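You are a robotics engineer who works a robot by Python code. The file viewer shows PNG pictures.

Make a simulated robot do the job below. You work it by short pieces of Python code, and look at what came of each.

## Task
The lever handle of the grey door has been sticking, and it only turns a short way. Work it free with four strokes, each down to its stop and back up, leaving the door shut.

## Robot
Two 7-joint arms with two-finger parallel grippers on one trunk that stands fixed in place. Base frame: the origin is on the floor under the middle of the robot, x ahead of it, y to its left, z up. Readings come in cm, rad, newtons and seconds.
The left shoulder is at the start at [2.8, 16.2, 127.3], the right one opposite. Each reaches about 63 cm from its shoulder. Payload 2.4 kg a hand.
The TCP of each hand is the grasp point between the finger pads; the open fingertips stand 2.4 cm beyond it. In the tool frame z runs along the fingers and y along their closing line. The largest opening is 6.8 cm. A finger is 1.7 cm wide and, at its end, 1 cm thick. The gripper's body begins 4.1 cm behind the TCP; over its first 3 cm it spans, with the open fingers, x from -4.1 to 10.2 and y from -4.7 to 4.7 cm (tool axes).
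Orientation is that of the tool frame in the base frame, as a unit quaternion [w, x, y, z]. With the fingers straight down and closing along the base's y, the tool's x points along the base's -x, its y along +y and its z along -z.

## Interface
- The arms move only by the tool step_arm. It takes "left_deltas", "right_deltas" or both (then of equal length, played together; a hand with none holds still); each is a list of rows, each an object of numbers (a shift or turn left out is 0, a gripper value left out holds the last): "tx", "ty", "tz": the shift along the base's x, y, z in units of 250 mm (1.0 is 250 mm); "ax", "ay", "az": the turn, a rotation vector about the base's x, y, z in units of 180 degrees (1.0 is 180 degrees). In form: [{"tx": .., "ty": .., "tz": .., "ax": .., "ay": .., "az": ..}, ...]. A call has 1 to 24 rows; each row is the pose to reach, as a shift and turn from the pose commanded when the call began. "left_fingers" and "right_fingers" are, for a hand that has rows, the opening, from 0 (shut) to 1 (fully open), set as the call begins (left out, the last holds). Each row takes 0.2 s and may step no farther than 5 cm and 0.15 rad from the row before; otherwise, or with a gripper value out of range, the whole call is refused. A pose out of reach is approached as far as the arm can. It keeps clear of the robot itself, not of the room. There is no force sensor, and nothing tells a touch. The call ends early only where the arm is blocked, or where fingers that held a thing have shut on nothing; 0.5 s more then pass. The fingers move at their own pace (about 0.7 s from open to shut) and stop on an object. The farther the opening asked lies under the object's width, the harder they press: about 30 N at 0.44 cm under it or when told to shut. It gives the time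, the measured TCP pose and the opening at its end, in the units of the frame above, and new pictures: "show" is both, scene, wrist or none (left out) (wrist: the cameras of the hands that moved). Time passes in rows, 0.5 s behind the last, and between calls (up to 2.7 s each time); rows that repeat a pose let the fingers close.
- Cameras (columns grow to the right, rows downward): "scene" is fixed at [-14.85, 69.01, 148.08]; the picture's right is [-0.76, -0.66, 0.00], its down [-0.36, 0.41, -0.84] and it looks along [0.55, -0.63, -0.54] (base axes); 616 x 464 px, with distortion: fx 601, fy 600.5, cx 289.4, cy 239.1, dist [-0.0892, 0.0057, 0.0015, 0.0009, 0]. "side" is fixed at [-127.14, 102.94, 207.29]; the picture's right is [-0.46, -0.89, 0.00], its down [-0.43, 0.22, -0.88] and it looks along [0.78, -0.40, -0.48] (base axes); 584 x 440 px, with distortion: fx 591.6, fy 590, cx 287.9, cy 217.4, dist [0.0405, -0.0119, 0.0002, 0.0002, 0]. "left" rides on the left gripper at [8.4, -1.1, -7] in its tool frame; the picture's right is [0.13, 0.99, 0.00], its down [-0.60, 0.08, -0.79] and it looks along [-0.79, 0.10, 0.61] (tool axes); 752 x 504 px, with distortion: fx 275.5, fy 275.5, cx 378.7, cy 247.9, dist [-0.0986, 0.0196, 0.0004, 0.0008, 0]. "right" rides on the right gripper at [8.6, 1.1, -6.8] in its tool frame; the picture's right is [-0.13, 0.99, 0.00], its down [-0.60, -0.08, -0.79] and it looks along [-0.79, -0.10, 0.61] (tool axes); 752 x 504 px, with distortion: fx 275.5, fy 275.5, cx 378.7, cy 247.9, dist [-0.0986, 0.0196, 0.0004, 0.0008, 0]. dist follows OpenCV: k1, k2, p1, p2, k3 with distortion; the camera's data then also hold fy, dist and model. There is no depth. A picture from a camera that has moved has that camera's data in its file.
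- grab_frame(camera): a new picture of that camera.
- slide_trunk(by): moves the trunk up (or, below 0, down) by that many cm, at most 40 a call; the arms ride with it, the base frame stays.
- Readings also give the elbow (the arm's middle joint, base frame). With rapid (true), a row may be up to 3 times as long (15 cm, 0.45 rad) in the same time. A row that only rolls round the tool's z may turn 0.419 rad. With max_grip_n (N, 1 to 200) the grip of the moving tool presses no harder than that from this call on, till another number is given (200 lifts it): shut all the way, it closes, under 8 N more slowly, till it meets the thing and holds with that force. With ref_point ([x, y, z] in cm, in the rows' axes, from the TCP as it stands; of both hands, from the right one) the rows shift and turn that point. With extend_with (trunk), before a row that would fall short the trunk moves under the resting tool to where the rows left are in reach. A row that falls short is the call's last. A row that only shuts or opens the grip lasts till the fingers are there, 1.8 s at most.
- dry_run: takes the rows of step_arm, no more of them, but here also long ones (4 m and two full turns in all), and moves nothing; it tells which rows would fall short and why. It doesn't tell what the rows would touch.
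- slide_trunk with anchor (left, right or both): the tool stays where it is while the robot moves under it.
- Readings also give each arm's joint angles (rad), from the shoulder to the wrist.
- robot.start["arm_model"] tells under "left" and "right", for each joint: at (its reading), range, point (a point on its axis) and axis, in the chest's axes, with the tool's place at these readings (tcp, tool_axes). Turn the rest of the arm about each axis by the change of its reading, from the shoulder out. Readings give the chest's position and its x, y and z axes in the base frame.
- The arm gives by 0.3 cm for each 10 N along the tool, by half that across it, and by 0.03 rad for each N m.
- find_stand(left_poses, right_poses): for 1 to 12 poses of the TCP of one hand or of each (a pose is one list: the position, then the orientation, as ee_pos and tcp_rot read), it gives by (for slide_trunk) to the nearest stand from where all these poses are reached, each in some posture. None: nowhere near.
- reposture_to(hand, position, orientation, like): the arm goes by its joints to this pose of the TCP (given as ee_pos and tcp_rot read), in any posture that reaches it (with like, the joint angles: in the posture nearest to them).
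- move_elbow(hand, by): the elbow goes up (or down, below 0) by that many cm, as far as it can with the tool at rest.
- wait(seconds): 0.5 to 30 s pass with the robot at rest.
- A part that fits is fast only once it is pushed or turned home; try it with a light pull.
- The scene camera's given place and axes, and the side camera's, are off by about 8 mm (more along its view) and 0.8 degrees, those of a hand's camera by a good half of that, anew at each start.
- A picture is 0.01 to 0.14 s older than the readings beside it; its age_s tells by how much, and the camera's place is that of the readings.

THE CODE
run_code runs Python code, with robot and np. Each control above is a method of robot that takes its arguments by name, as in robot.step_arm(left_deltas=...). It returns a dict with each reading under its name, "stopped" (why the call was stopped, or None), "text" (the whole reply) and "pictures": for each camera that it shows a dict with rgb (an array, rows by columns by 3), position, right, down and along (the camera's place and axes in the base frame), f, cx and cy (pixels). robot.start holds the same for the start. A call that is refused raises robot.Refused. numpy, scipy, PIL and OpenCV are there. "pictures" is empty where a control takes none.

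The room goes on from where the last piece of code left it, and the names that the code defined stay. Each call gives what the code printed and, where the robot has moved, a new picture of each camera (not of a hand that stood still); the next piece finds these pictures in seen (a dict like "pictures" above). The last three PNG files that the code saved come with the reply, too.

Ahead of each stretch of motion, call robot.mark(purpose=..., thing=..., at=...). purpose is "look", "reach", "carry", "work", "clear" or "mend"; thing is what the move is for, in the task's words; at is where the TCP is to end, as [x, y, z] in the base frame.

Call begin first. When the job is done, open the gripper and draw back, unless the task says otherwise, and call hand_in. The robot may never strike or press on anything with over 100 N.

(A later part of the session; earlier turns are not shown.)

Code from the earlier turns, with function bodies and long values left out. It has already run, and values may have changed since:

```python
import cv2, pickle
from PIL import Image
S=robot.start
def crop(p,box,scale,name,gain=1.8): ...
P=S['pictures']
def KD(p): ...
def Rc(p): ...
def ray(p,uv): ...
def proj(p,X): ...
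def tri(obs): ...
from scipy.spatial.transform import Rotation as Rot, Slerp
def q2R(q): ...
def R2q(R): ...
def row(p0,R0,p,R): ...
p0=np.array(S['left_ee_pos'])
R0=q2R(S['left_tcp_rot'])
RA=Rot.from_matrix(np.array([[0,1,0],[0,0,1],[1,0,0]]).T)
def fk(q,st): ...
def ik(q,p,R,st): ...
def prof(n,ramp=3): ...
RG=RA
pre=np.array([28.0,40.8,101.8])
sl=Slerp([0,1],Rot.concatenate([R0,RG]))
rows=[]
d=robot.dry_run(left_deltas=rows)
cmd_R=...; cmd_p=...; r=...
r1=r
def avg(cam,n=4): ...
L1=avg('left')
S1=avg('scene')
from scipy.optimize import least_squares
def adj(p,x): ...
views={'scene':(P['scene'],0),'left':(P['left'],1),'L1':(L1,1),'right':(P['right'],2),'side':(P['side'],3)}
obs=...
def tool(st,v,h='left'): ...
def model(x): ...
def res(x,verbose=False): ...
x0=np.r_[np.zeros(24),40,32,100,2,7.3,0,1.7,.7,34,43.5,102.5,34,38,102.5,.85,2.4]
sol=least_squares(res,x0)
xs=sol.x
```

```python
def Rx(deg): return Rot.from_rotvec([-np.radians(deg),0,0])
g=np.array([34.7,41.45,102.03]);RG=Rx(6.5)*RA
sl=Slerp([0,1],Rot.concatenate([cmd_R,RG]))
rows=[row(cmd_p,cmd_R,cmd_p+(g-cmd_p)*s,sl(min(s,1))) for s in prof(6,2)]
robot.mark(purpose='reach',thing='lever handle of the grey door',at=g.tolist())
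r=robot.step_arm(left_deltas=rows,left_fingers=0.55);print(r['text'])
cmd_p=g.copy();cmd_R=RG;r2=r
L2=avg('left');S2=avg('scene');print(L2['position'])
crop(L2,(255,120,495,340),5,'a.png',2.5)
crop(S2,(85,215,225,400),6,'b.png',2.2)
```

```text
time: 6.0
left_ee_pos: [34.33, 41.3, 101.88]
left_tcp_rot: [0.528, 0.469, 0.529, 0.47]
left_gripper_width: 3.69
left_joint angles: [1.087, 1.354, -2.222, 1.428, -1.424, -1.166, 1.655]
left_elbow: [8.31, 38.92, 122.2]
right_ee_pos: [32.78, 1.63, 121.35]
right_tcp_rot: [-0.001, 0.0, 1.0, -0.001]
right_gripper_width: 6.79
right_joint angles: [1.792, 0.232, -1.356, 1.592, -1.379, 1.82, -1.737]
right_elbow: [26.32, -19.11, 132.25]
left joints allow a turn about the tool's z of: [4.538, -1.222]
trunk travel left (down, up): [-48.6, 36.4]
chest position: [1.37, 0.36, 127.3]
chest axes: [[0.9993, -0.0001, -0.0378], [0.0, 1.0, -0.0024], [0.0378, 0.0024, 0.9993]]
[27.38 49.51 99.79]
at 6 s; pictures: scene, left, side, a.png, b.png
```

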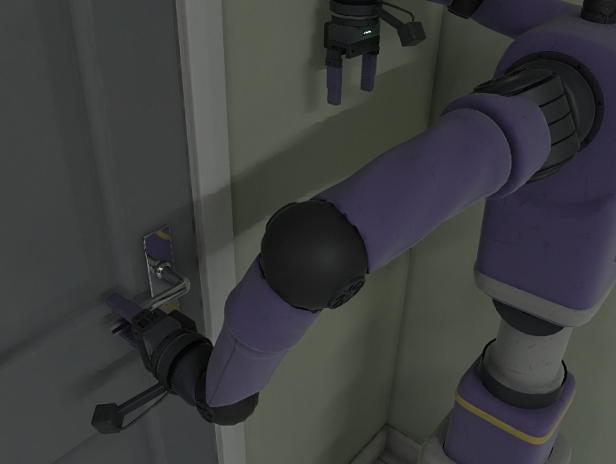

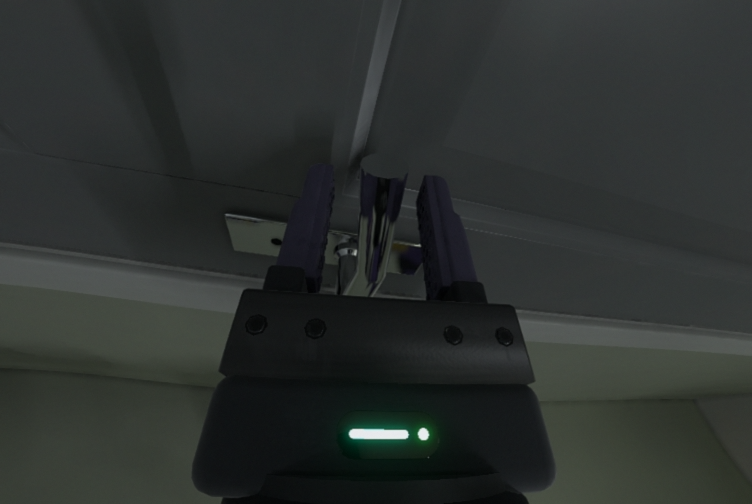

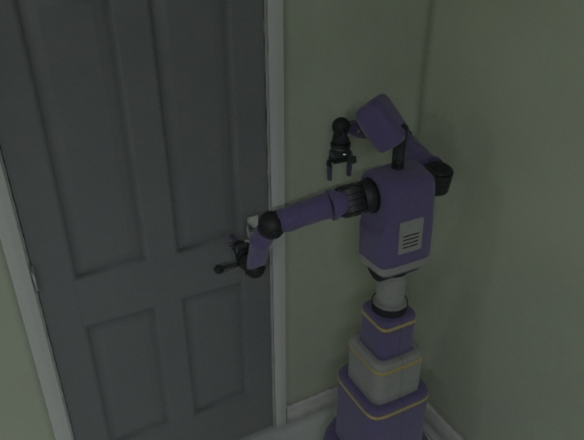

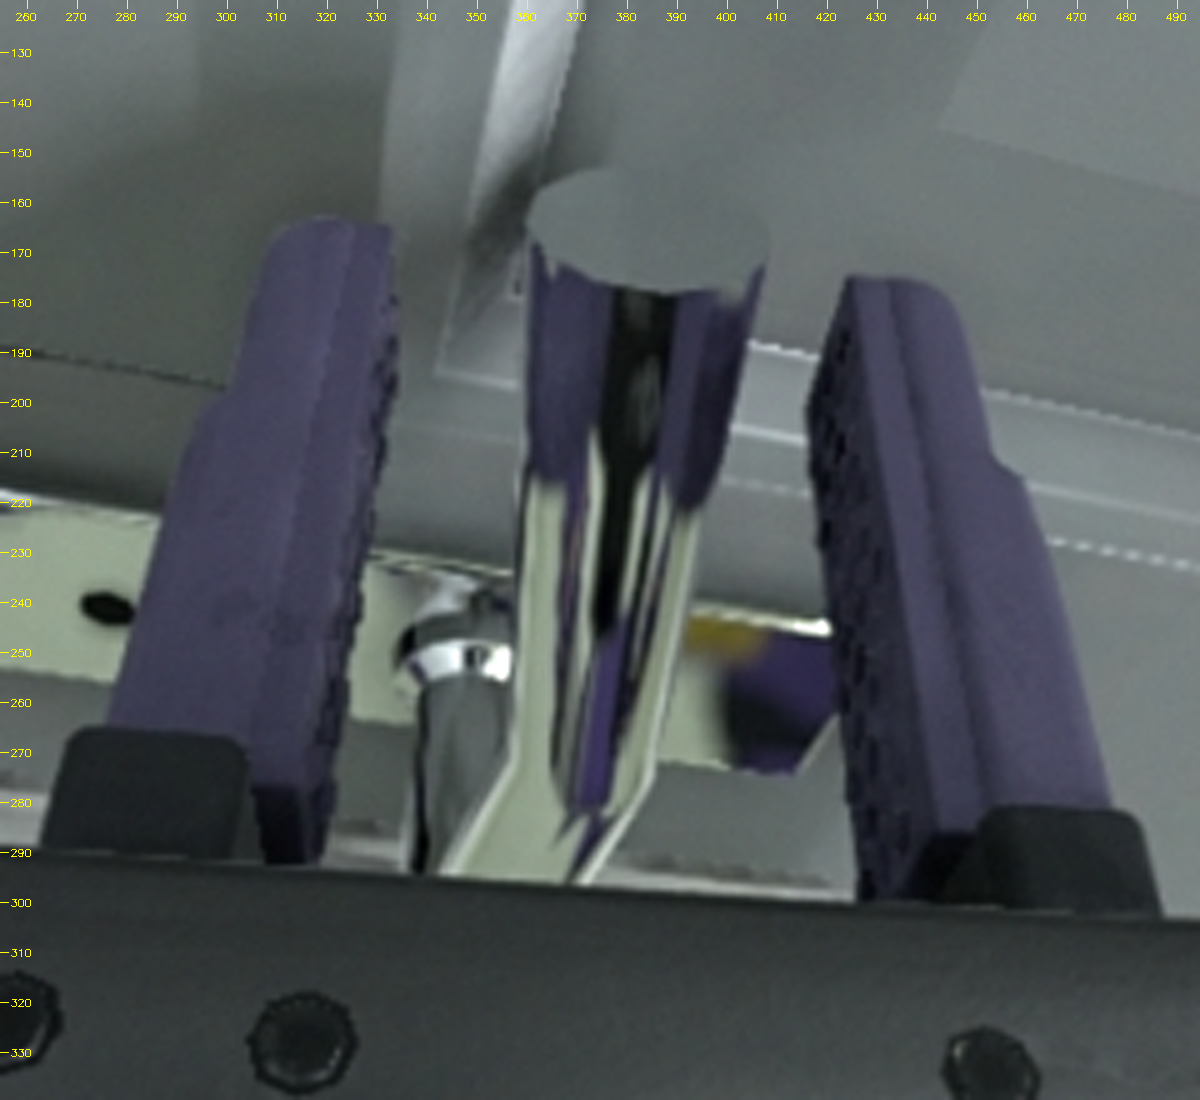

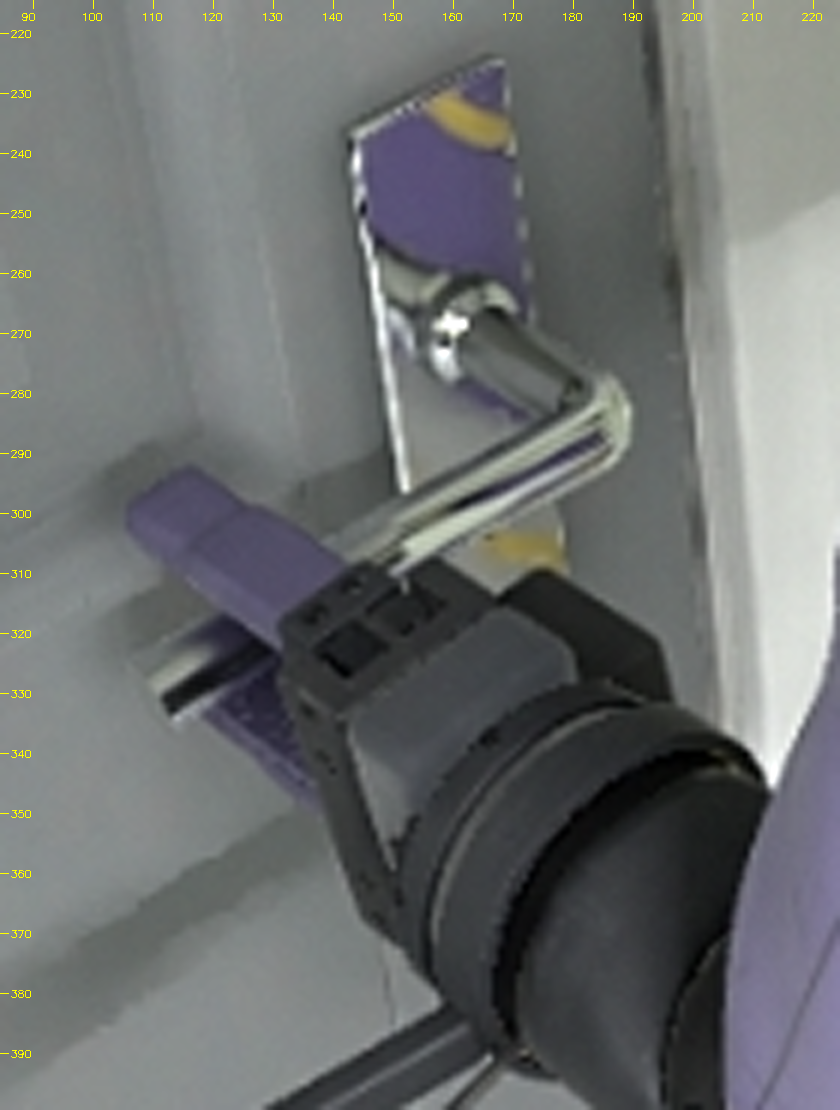

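```python
views['L2']=(L2,1)
obs['tip']['L2']=(384.5,165.5);obs['kink']['L2']=(371.7,274);obs['TR']['L2']=(414,274.3);obs['hub']['L2']=(348,253.5)
crop(L2,(210,195,370,300),7,'a.png',2.5)
obs['BL']['L2']=(224.5,214.5)
def res2(x,verbose=False):
    vv={}
    for k,(p,i) in views.items():
        q=adj(p,x[6*i:6*i+6])
        j={'left':0,'L1':1,'L2':2}.get(k)
        if j is not None: q=adj(q,x[40+6*j:46+6*j])
        vv[k]=q
    X=model(x);o=[]
    for k,v in obs.items():
        for c,uv in v.items():
            e=proj(vv[c],X[k])[0]-uv
            if verbose and c=='L2': print(k,c,e.round(1))
            o+=list(e/(2 if k=='kink' else 1.2 if k in('hub','tip') else .7))
    fw,fl=x[38:40]
    for c,st,sx,sy,uv in [('L1',r1,1,-1,(313,165)),('L1',r1,-1,-1,(314.5,193)),('L1',r1,1,1,(443,177.5)),('L1',r1,-1,1,(433,203)),
       ('scene',r1,1,-1,(154,357.5)),('scene',r1,-1,-1,(164.3,350.5)),('scene',r1,1,1,(147.3,318)),
       ('L2',r2,1,-1,(333,165)),('L2',r2,1,1,(424,175)),('L2',r2,-1,1,(416,200)),('L2',r2,-1,-1,(334.5,191)),
       ('left',S,1,1,(459,179.5)),('left',S,-1,1,(447.5,205)),('left',S,1,-1,(296.5,162.5)),('left',S,-1,-1,(299.5,190))]:
        p,i=views[c]
        e=proj(adj(p,x[6*i:6*i+6]),tool(st,[sx*fw,sy*st['left_gripper_width']/2,fl]))[0]-uv
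        if verbose: print('f',c,e.round(1))
        o+=list(e/2)
    for i,(a,b) in enumerate([(.8,.014),(.4,.008),(.4,.008),(.8,.014)]):
        o+=list(x[6*i:6*i+3]/a)+list(x[6*i+3:6*i+6]/b)
    for j in range(3): o+=list(x[40+6*j:43+6*j]/(.25,.1,.05)[j])+list(x[43+6*j:46+6*j]/.004)
    o+=[(fw-.85)/.05,(fl-2.4)/.1]
    return np.array(o)
sol=least_squares(res2,np.r_[xs[:40],np.zeros(18)]);x2=sol.x;res2(x2,True)
print(x2[:24].reshape(4,6).round(3),x2[40:].reshape(3,6).round(3),x2[24:32].round(3));X=model(x2);print({k:v.round(2) for k,v in X.items()})
for k in('tip','kink','hub'): print(k,q2R(r2['left_tcp_rot']).inv().apply(X[k]-r2['left_ee_pos']).round(2))
```

```text
TR L2 [-0.2 -0.1]
BL L2 [-0.1 -0. ]
tip L2 [ 0.4 -0.1]
kink L2 [-1.  -1.4]
hub L2 [0.6 1.5]
f L1 [ 0.9 -4.1]
f L1 [ 1.2 -3.2]
f L1 [ 0.5 -2.4]
f L1 [ 0.5 -1.5]
f scene [-0.7 -1.3]
f scene [-0.6 -1.1]
f scene [0.2 2.3]
f L2 [1.  0.2]
f L2 [-1.3 -0.7]
f L2 [-1.4  1. ]
f L2 [-0.5  2.5]
f left [-0.1  1.9]
f left [0.2 2.1]
f left [-0.5  2.2]
f left [0.  3.2]
[[-0.271  0.774  0.173 -0.008  0.     0.003]
 [ 0.2    0.5    0.56   0.002  0.01  -0.   ]
 [ 0.059  0.503 -0.697  0.003 -0.004  0.001]
 [-0.067  0.093  0.112  0.006  0.002 -0.   ]] [[ 0.005 -0.008  0.072  0.     0.     0.   ]
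 [-0.033 -0.048  0.024 -0.003  0.002 -0.   ]
 [ 0.001  0.007 -0.004  0.002  0.001  0.   ]] [ 39.795  32.083 100.439   1.956   7.301   0.      1.422   0.391]
{'TR': array([ 39.79,  30.13, 107.74]), 'TL': array([ 39.79,  34.04, 107.74]), 'BL': array([39.79, 34.04, 93.14]), 'BR': array([39.79, 30.13, 93.14]), 'hub': array([ 39.4 ,  32.08, 101.86]), 'tip': array([ 34.99,  43.51, 101.63]), 'kink': array([ 34.46,  37.76, 102.43])}
tip [2.22 0.02 0.66]
kink [-3.58  0.13  0.12]
hub [-9.16 -1.11  5.05]
at 6 s; pictures: a.png
```

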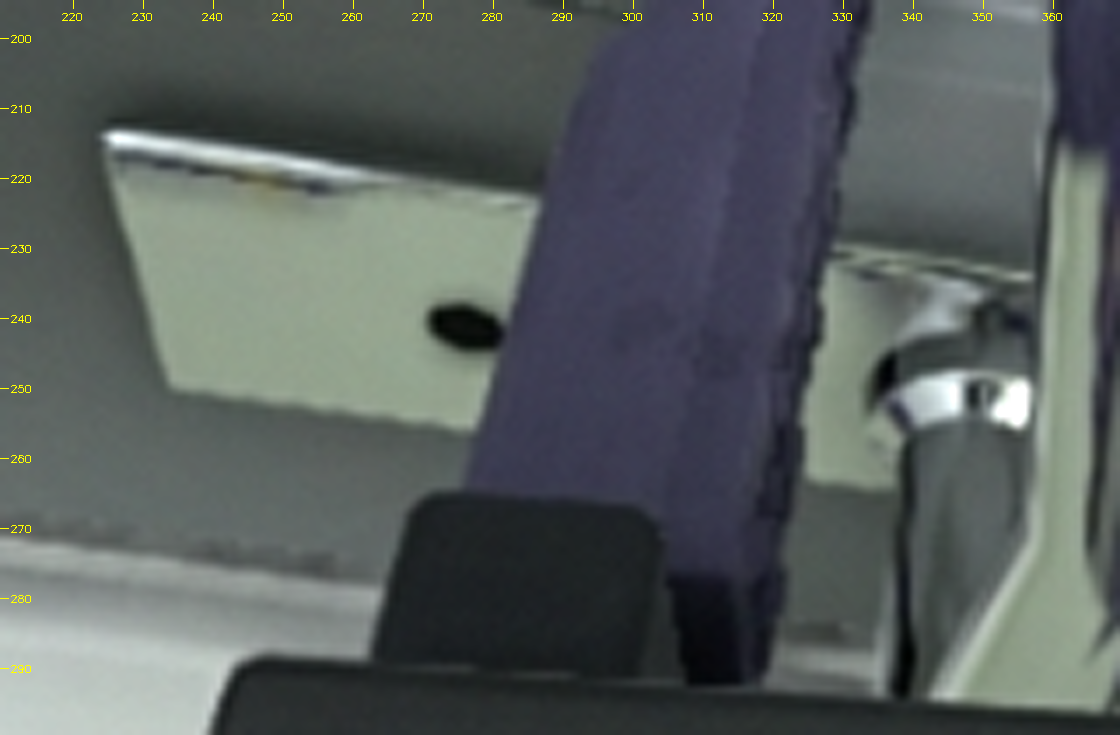

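```python
robot.mark(purpose='reach',thing='lever handle of the grey door',at=g.tolist())
r=robot.step_arm(left_deltas=[{'tx':0.0}],left_fingers=0.0);print(r['text']);r3=r
L3=avg('left');S3=avg('scene');print(L3['position'])
crop(L3,(210,120,495,340),4,'a.png',2.5)
```

```text
time: 6.8
left_ee_pos: [34.3, 41.3, 101.91]
left_tcp_rot: [0.53, 0.466, 0.532, 0.468]
left_gripper_width: 1.57
left_joint angles: [1.087, 1.356, -2.222, 1.429, -1.426, -1.164, 1.662]
left_elbow: [7.89, 38.89, 122.11]
right_ee_pos: [32.77, 1.63, 121.36]
right_tcp_rot: [-0.001, 0.0, 1.0, -0.001]
right_gripper_width: 6.79
right_joint angles: [1.792, 0.23, -1.356, 1.59, -1.379, 1.82, -1.738]
right_elbow: [26.32, -19.11, 132.25]
left joints allow a turn about the tool's z of: [4.538, -1.222]
trunk travel left (down, up): [-48.6, 36.4]
chest position: [1.34, 0.36, 127.3]
chest axes: [[0.9993, -0.0001, -0.0375], [0.0, 1.0, -0.0024], [0.0375, 0.0024, 0.9993]]
[27.29 49.51 99.9 ]
at 7 s; pictures: scene, left, side, a.png
```

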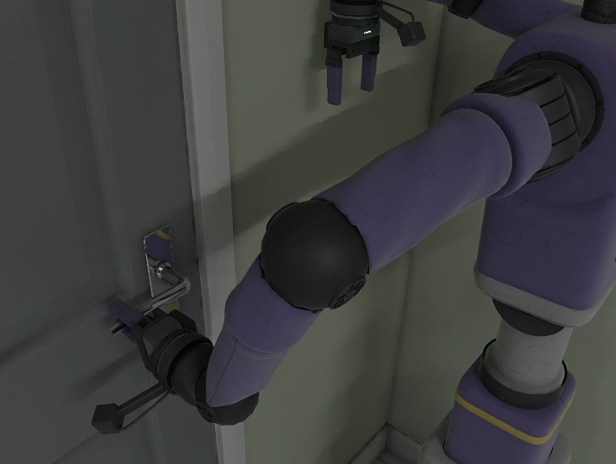

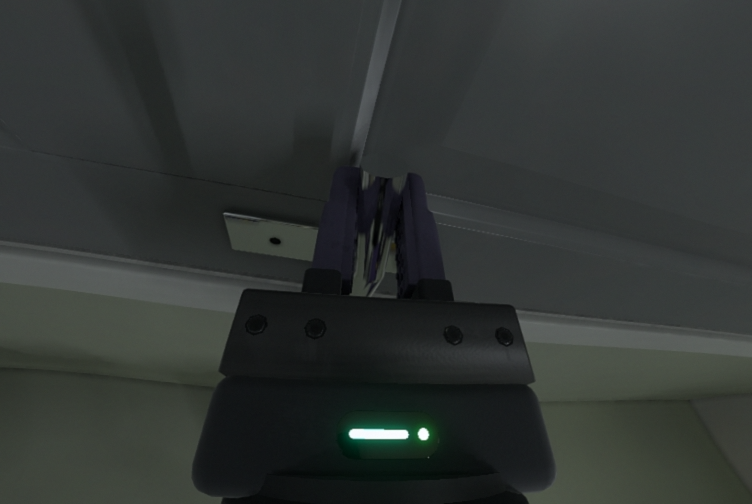

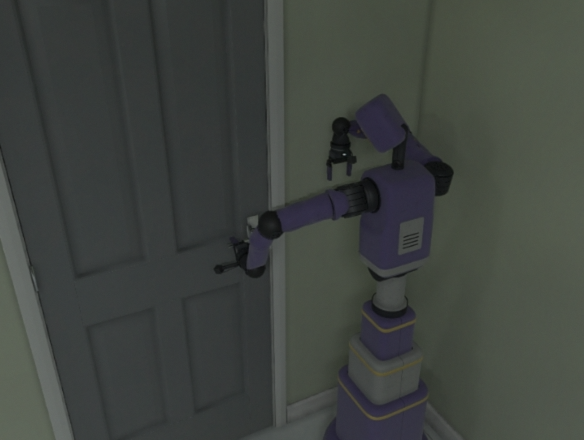

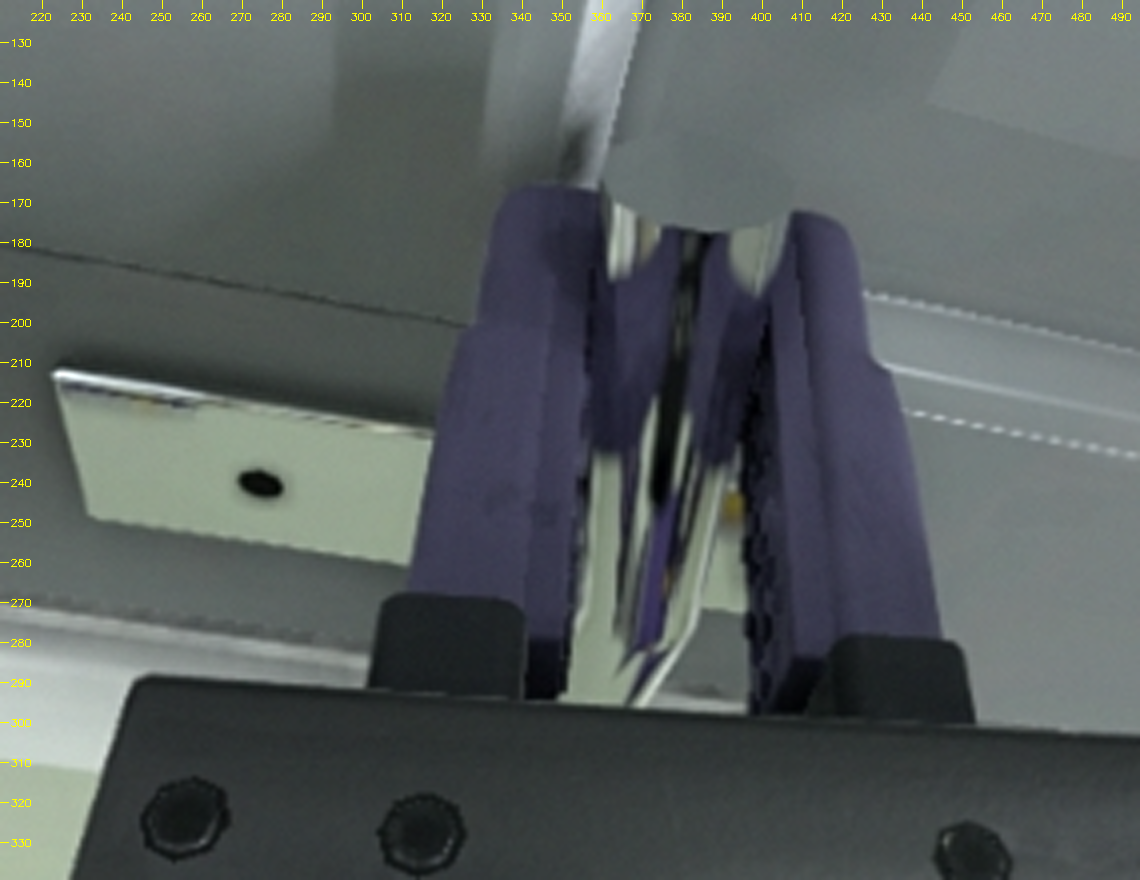

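```python
hub_m=np.array([34.3,32.08,101.86]);m0=np.array(r3['left_ee_pos']);Rm0=q2R(r3['left_tcp_rot'])
off=g-np.array(r2['left_ee_pos']);hub_c=hub_m+off
ang=0.0;log=[]
def pose(a): return hub_c+Rx(a).apply(g-hub_c),Rx(a)*RG
def report(r):
    v=np.array(r['left_ee_pos'])-hub_m;v0=m0-hub_m
    a=np.degrees(np.arctan2(v0[2],v0[1])-np.arctan2(v[2],v[1]))
    rv=np.degrees((q2R(r['left_tcp_rot'])*Rm0.inv()).as_rotvec())
    print(f"t {r['time']} cmd {ang:.1f} posang {a:.2f} lag {ang-a:.2f} rot {rv.round(2)} rad {np.hypot(v[1],v[2]):.2f} x {r['left_ee_pos'][0]} w {r['left_gripper_width']} stopped {r['stopped']}",r['left_joint angles'])
    return a
def turn(a,n,show='none'):
    global ang,cmd_p,cmd_R,r
    rows=[row(cmd_p,cmd_R,*pose(ang+(a-ang)*s)) for s in prof(n,1.5)]
    r=robot.step_arm(left_deltas=rows,show=show)
    ang=a;cmd_p,cmd_R=pose(a);log.append((a,r))
    return report(r)
robot.mark(purpose='work',thing='lever handle of the grey door',at=pose(9)[0].tolist())
turn(9,3)
L=avg('left');crop(L,(210,120,495,340),4,'a.png',2.5)
```

```text
t 7.9 cmd 9.0 posang 7.89 lag 1.11 rot [-8.99 -0.15 -0.33] rad 9.25 x 34.35 w 1.57 stopped None [0.953, 1.309, -2.108, 1.36, -1.431, -1.182, 1.836]
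at 8 s; pictures: scene, left, side, a.png
```

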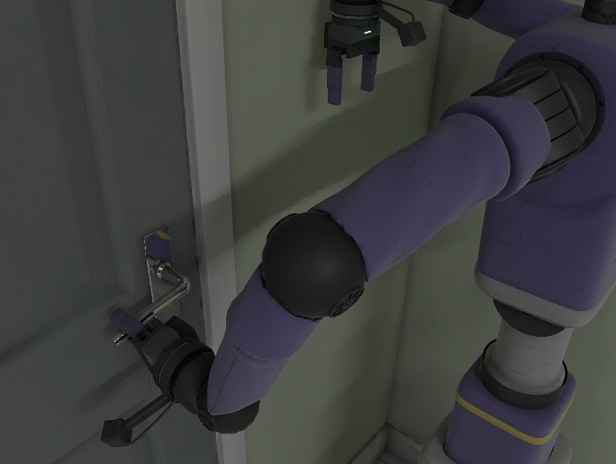

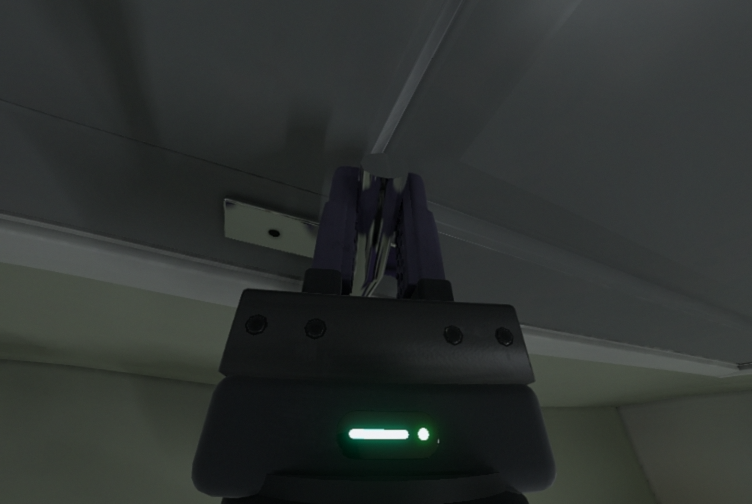

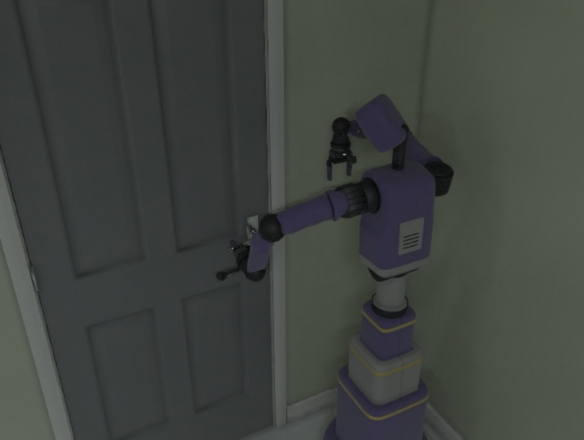

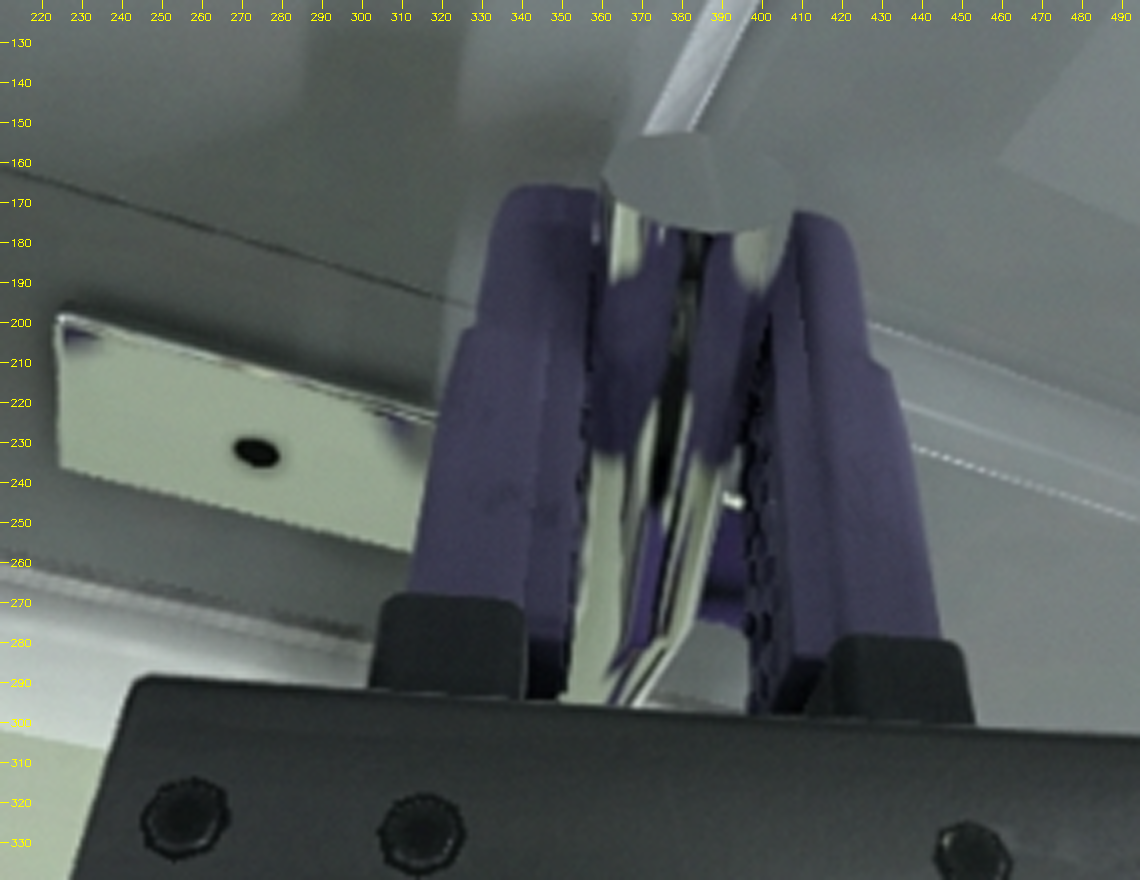

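```python
for a in (13,17,21,25,29):
    robot.mark(purpose='work',thing='lever handle of the grey door',at=pose(a)[0].tolist())
    m=turn(a,1)
    if a-m>2.4 or r['stopped'] or r['left_gripper_width']>1.7: break
L=avg('left');crop(L,(210,120,495,340),4,'a.png',2.5)
```

```text
t 8.6 cmd 13.0 posang 12.87 lag 0.13 rot [-12.99  -0.44  -0.14] rad 9.20 x 34.5 w 1.57 stopped None [0.927, 1.281, -2.105, 1.332, -1.421, -1.203, 1.911]
t 9.2 cmd 17.0 posang 16.14 lag 0.86 rot [-17.12  -0.28  -0.21] rad 9.24 x 34.28 w 1.57 stopped None [0.902, 1.255, -2.1, 1.302, -1.412, -1.218, 1.988]
t 9.9 cmd 21.0 posang 19.68 lag 1.32 rot [-20.9   -0.18  -0.33] rad 9.32 x 34.29 w 1.57 stopped None [0.881, 1.23, -2.096, 1.276, -1.403, -1.229, 2.058]
t 10.4 cmd 25.0 posang 23.87 lag 1.13 rot [-24.89  -0.24  -0.27] rad 9.31 x 34.34 w 1.57 stopped None [0.859, 1.206, -2.089, 1.253, -1.393, -1.243, 2.128]
t 11.1 cmd 29.0 posang 27.69 lag 1.31 rot [-28.7   -0.36  -0.26] rad 9.16 x 34.36 w 1.57 stopped None [0.838, 1.183, -2.082, 1.232, -1.384, -1.253, 2.194]
at 11 s; pictures: scene, left, side, a.png
```

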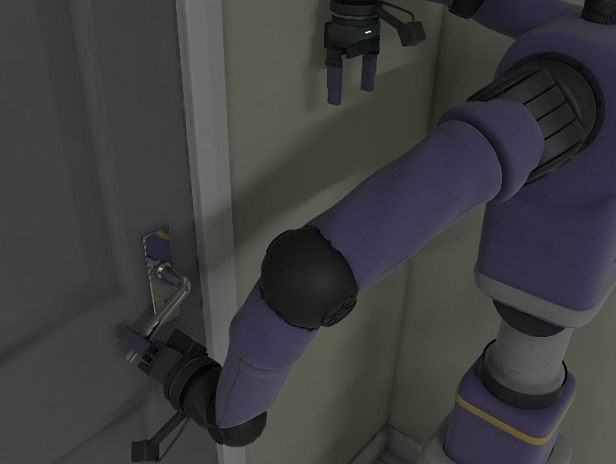

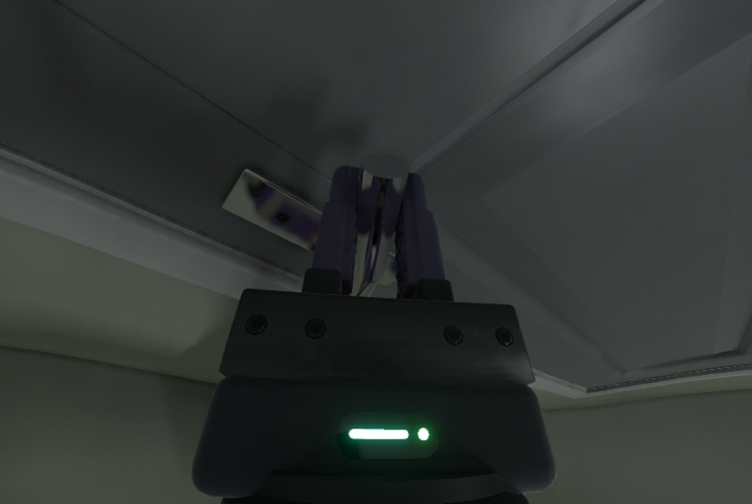

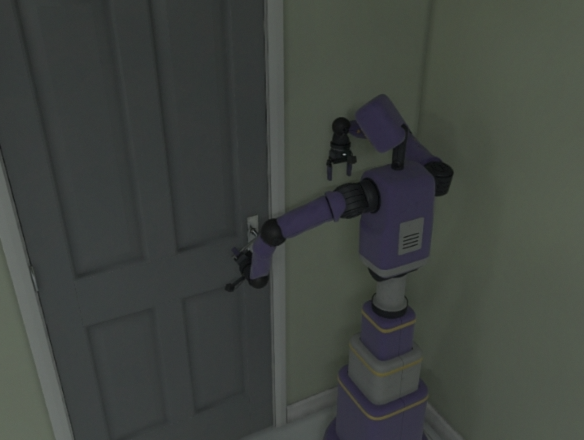

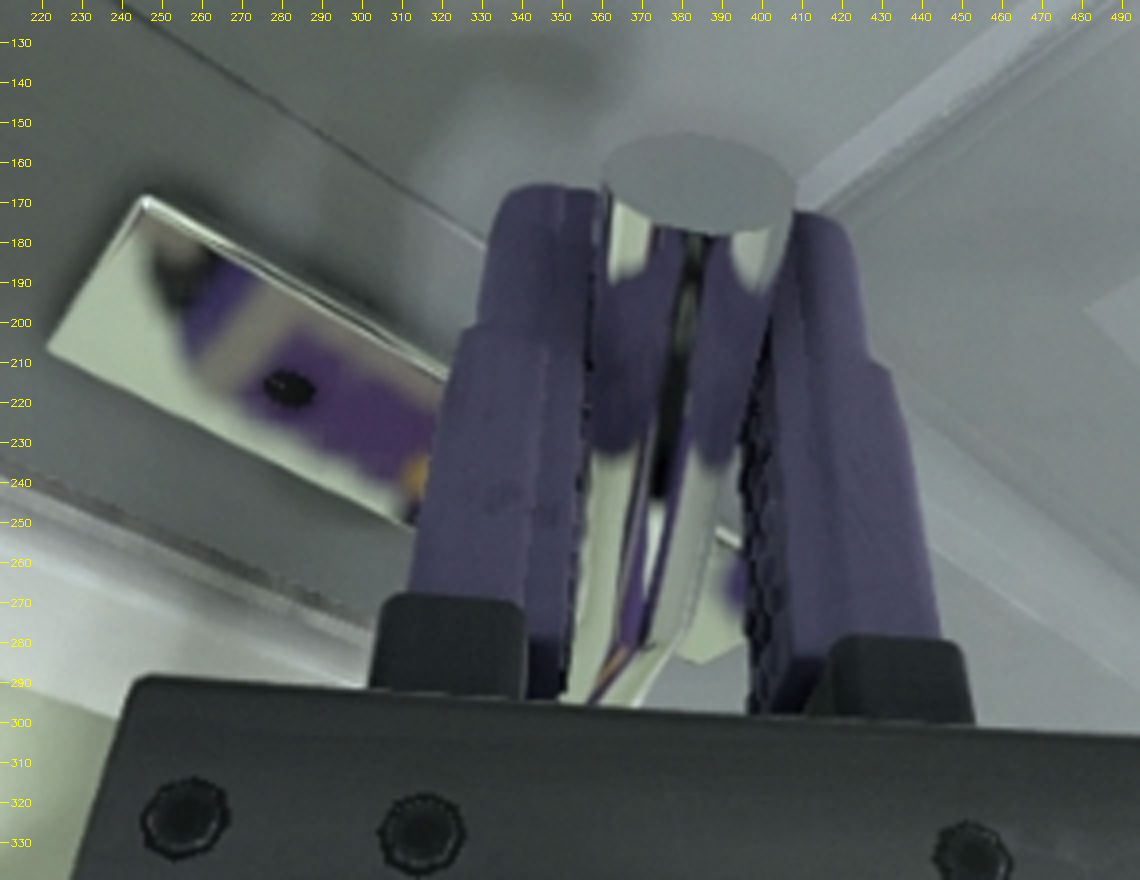

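```python
L29=L;S29=avg('scene')
for a in (32.5,36,39.5,43):
    robot.mark(purpose='work',thing='lever handle of the grey door',at=pose(a)[0].tolist())
    m=turn(a,1,show='both')
    if a-m>2.2 or r['stopped'] or r['left_gripper_width']>1.65: break
L=avg('left');crop(L,(210,120,495,340),4,'a.png',2.5)
f0=fk(r3['left_joint angles'],r3)
for a,rr in log:
    f=fk(rr['left_joint angles'],r3);v=f[0]-f0[0]+m0-hub_m
    print(a,round(-np.degrees(np.arctan2(v[2],v[1]))+.3,2),round(np.hypot(v[1],v[2]),2),rr['chest position'])
```

```text
t 11.8 cmd 32.5 posang 31.77 lag 0.73 rot [-32.07  -0.43  -0.31] rad 9.27 x 34.43 w 1.57 stopped None [0.82, 1.162, -2.075, 1.215, -1.375, -1.262, 2.25]
t 12.4 cmd 36.0 posang 34.64 lag 1.36 rot [-35.76  -0.39  -0.37] rad 9.24 x 34.33 w 1.57 stopped None [0.801, 1.14, -2.066, 1.194, -1.368, -1.271, 2.314]
t 12.9 cmd 39.5 posang 36.90 lag 2.60 rot [-39.07  -0.33  -0.32] rad 9.14 x 34.37 w 1.57 stopped None [0.785, 1.124, -2.059, 1.185, -1.363, -1.278, 2.367]
9 7.87 9.19 [1.3, 0.25, 127.19]
13 12.17 9.09 [1.32, 0.42, 127.27]
17 16.24 9.14 [1.35, 0.4, 127.26]
21 20.28 9.15 [1.27, 0.4, 127.27]
25 23.93 9.13 [1.29, 0.43, 127.27]
29 27.89 9.13 [1.29, 0.43, 127.26]
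32.5 31.51 9.1 [1.28, 0.42, 127.26]
36 34.94 9.12 [1.18, 0.4, 127.18]
39.5 38.57 9.08 [1.22, 0.41, 127.17]
at 13 s; pictures: scene, left, side, a.png
```

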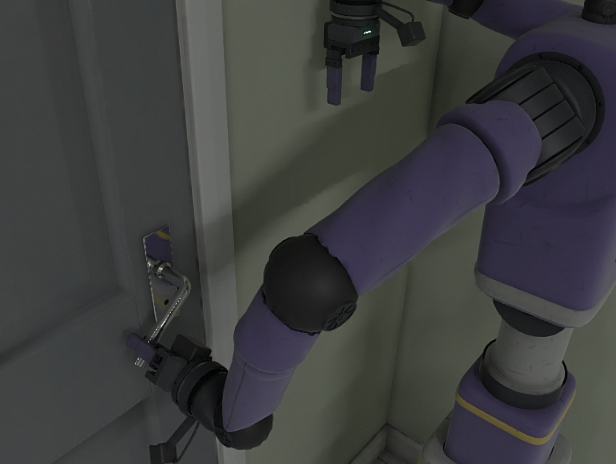

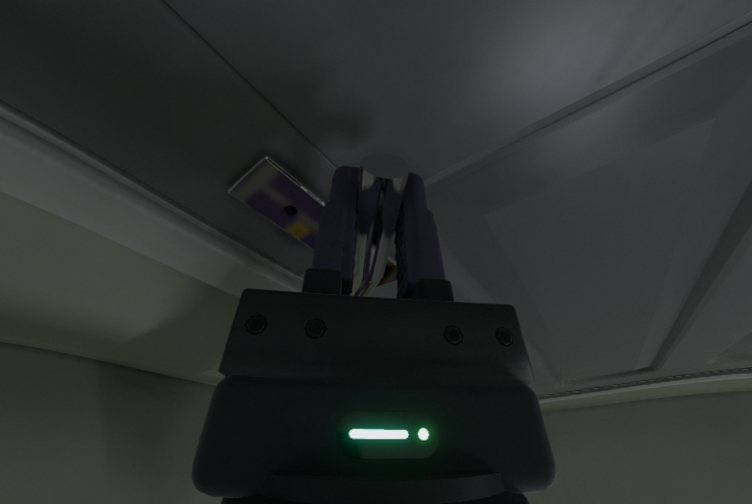

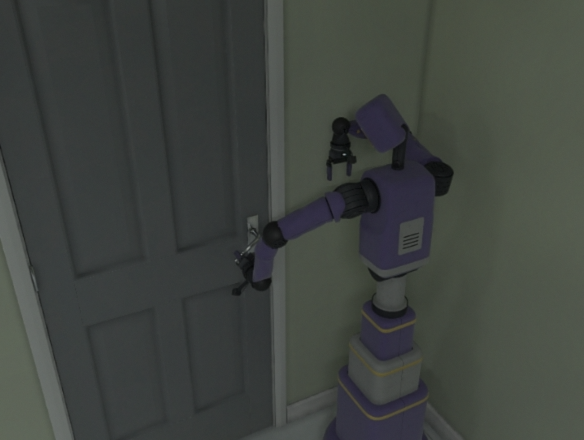

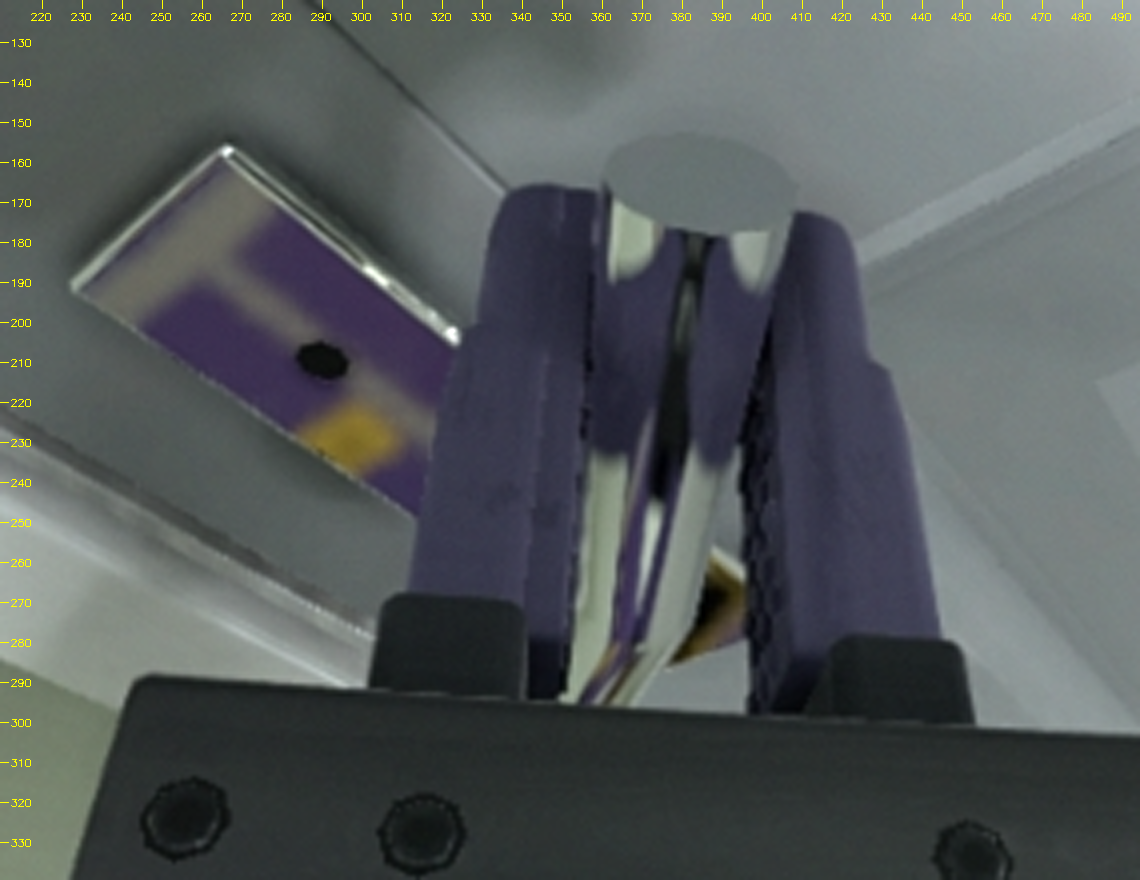

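```python
def gray(p): return cv2.cvtColor(np.clip(p['rgb']*2.0,0,255).astype(np.uint8),cv2.COLOR_RGB2GRAY)
def strip(ps,box,sc,name,gain=2.2):
    ims=[cv2.resize(np.clip(p['rgb'][box[1]:box[3],box[0]:box[2]]*gain,0,255).astype(np.uint8),None,fx=sc,fy=sc,interpolation=cv2.INTER_CUBIC) for p in ps]
    Image.fromarray(np.hstack(ims)).save(name)
def track(ps,pts,win=11):
    p=np.array(pts,np.float32)[:,None];out=[p[:,0].copy()]
    for a,b in zip(ps[:-1],ps[1:]):
        p,st,e=cv2.calcOpticalFlowPyrLK(gray(a),gray(b),p,None,winSize=(win,win),maxLevel=1);out.append(p[:,0].copy())
    return np.array(out)
sc=[S29]+[rr['pictures']['scene'] for a,rr in log[6:]]
lf=[L29]+[rr['pictures']['left'] for a,rr in log[6:]]
strip(sc,(115,255,200,380),4,'a.png')
t=track(sc,[(130,358),(122,331),(150,356)]);print(np.diff(t,axis=0).round(2).tolist())
t=track(lf,[(281.5,216.5),(246,169),(222,206)],15);print(np.diff(t,axis=0).round(2).tolist())
cs=adj(P['scene'],x2[:6])
print(np.diff([proj(cs,hub_m+Rx(a).apply(X['tip']-hub_m))[0] for a in(28,31.5,35,38.5)],axis=0).round(2))
```

```text
[[[2.7799999713897705, 1.850000023841858], [2.140000104904175, 2.4200000762939453], [1.7799999713897705, 3.0399999618530273]], [[3.2699999809265137, 1.649999976158142], [2.6500000953674316, 2.1700000762939453], [2.180000066757202, 2.869999885559082]], [[2.859999895095825, 1.7999999523162842], [2.4700000286102295, 1.8600000143051147], [1.9700000286102295, 2.0999999046325684]]]
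[[[0.8100000023841858, -2.630000114440918], [5.639999866485596, -4.320000171661377], [1.350000023841858, -4.53000020980835]], [[2.390000104904175, -1.940000057220459], [6.539999961853027, -4.789999961853027], [2.640000104904175, -5.309999942779541]], [[3.569999933242798, -2.2200000286102295], [-5.190000057220459, 6.010000228881836], [4.769999980926514, -7.690000057220459]]]
[[3.11 2.07]
 [3.27 1.75]
 [3.42 1.43]]
at 13 s; pictures: a.png
```

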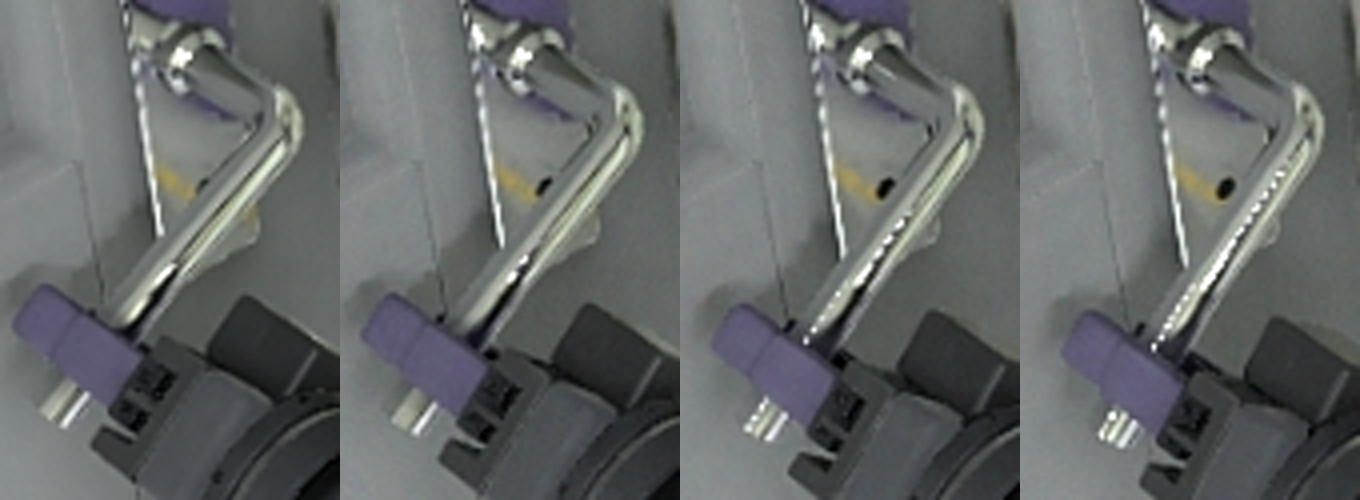

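```python
S39=avg('scene');L39=L
def fkang(rr):
    f=fk(rr['left_joint angles'],r3);v=f[0]-f0[0]+m0-hub_m
    return round(-np.degrees(np.arctan2(v[2],v[1]))+.3,2)
a=42.5
robot.mark(purpose='work',thing='lever handle of the grey door',at=pose(a)[0].tolist())
turn(a,1);print(fkang(r),r['chest position'])
S42=avg('scene');L42=avg('left')
t=track([S39,S42],[(139,363),(129,337),(156,364)]);print(np.diff(t,axis=0).astype(float).round(2).tolist())
strip([S39,S42],(115,255,200,380),6,'a.png');strip([L39,L42],(210,130,460,310),3,'b.png')
```

```text
t 13.5 cmd 42.5 posang 39.23 lag 3.27 rot [-41.    -0.62  -0.12] rad 9.22 x 34.4 w 1.57 stopped None [0.777, 1.112, -2.053, 1.173, -1.356, -1.279, 2.396]
40.04 [1.13, 0.41, 127.13]
[[[1.42, 0.74], [0.81, 0.72], [0.98, 0.69]]]
at 14 s; pictures: scene, side, a.png, b.png
```

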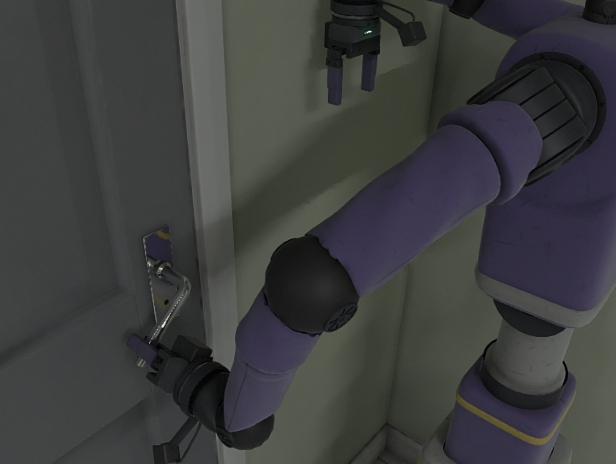

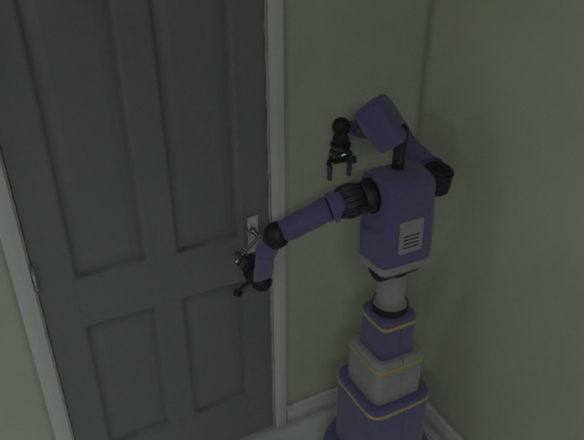

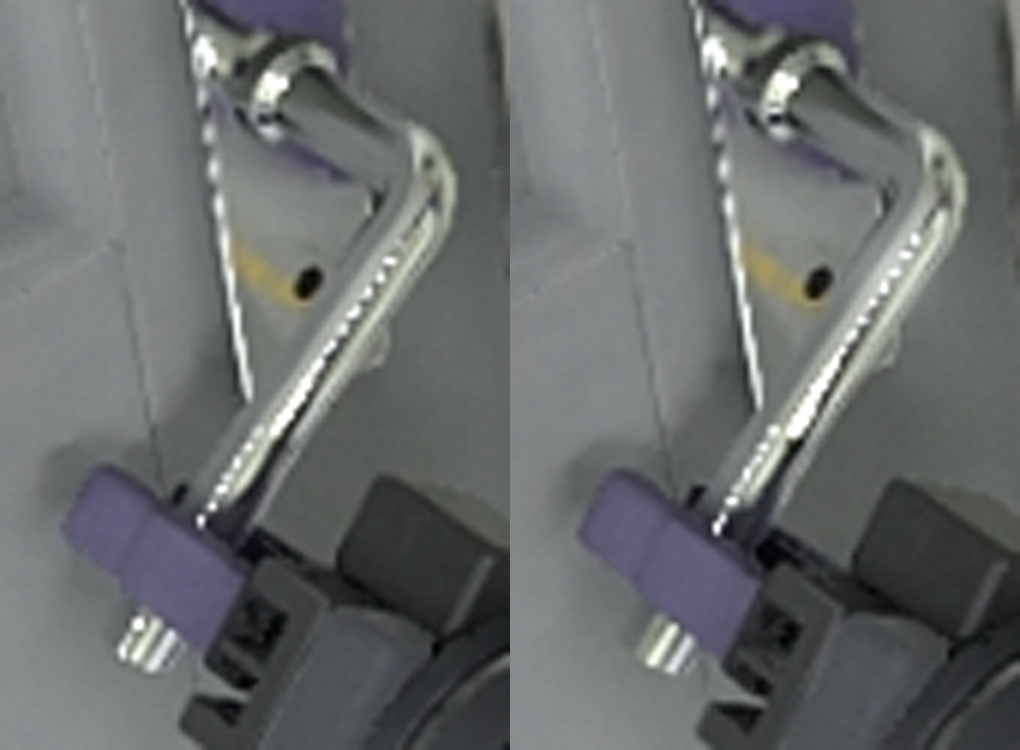

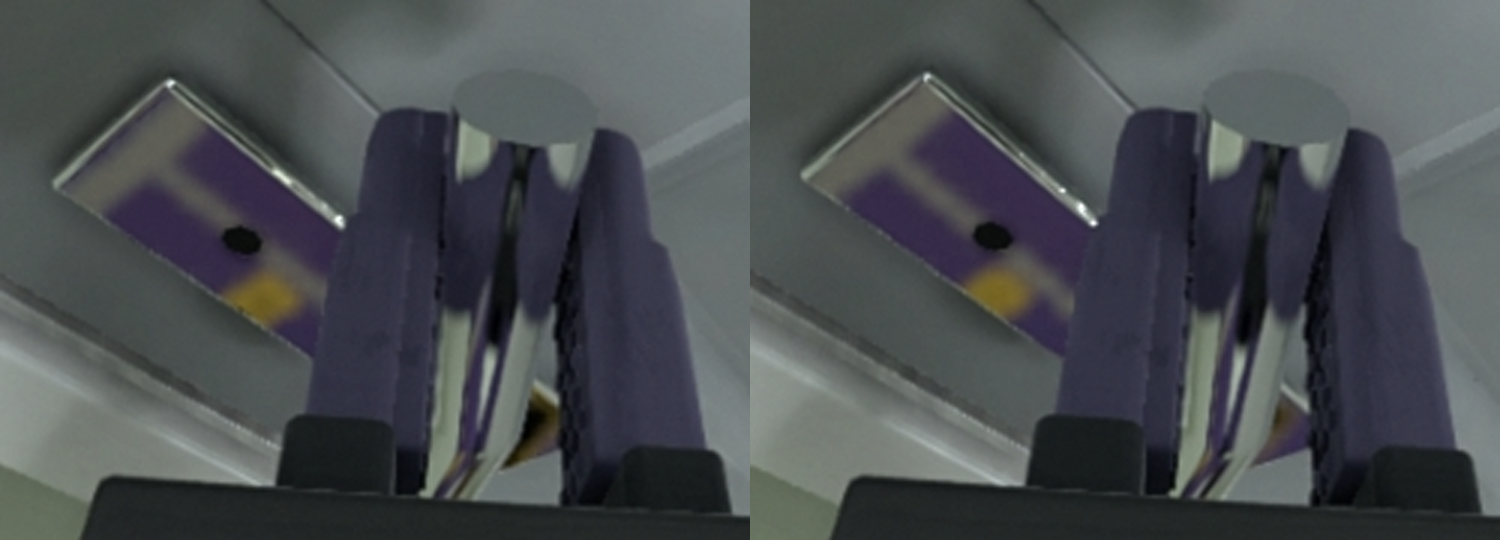

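```python
a=44.0
robot.mark(purpose='work',thing='lever handle of the grey door',at=pose(a)[0].tolist())
turn(a,1);print(fkang(r),r['chest position'])
S44=avg('scene');L44=avg('left')
t=track([S42,S44],[(140,364),(130,338),(157,365)]);print(np.diff(t,axis=0).astype(float).round(2).tolist())
strip([S42,S44],(115,255,200,380),6,'a.png');strip([L42,L44],(210,130,460,310),3,'b.png')
```

```text
t 14.0 cmd 44.0 posang 39.27 lag 4.73 rot [-4.169e+01 -1.260e+00 -2.000e-02] rad 9.21 x 34.41 w 1.58 stopped None [0.77, 1.103, -2.046, 1.164, -1.349, -1.288, 2.409]
40.24 [1.03, 0.27, 127.28]
[[[-0.06, 0.06], [-0.11, 0.17], [0.28, 0.41]]]
at 14 s; pictures: scene, side, a.png, b.png
```

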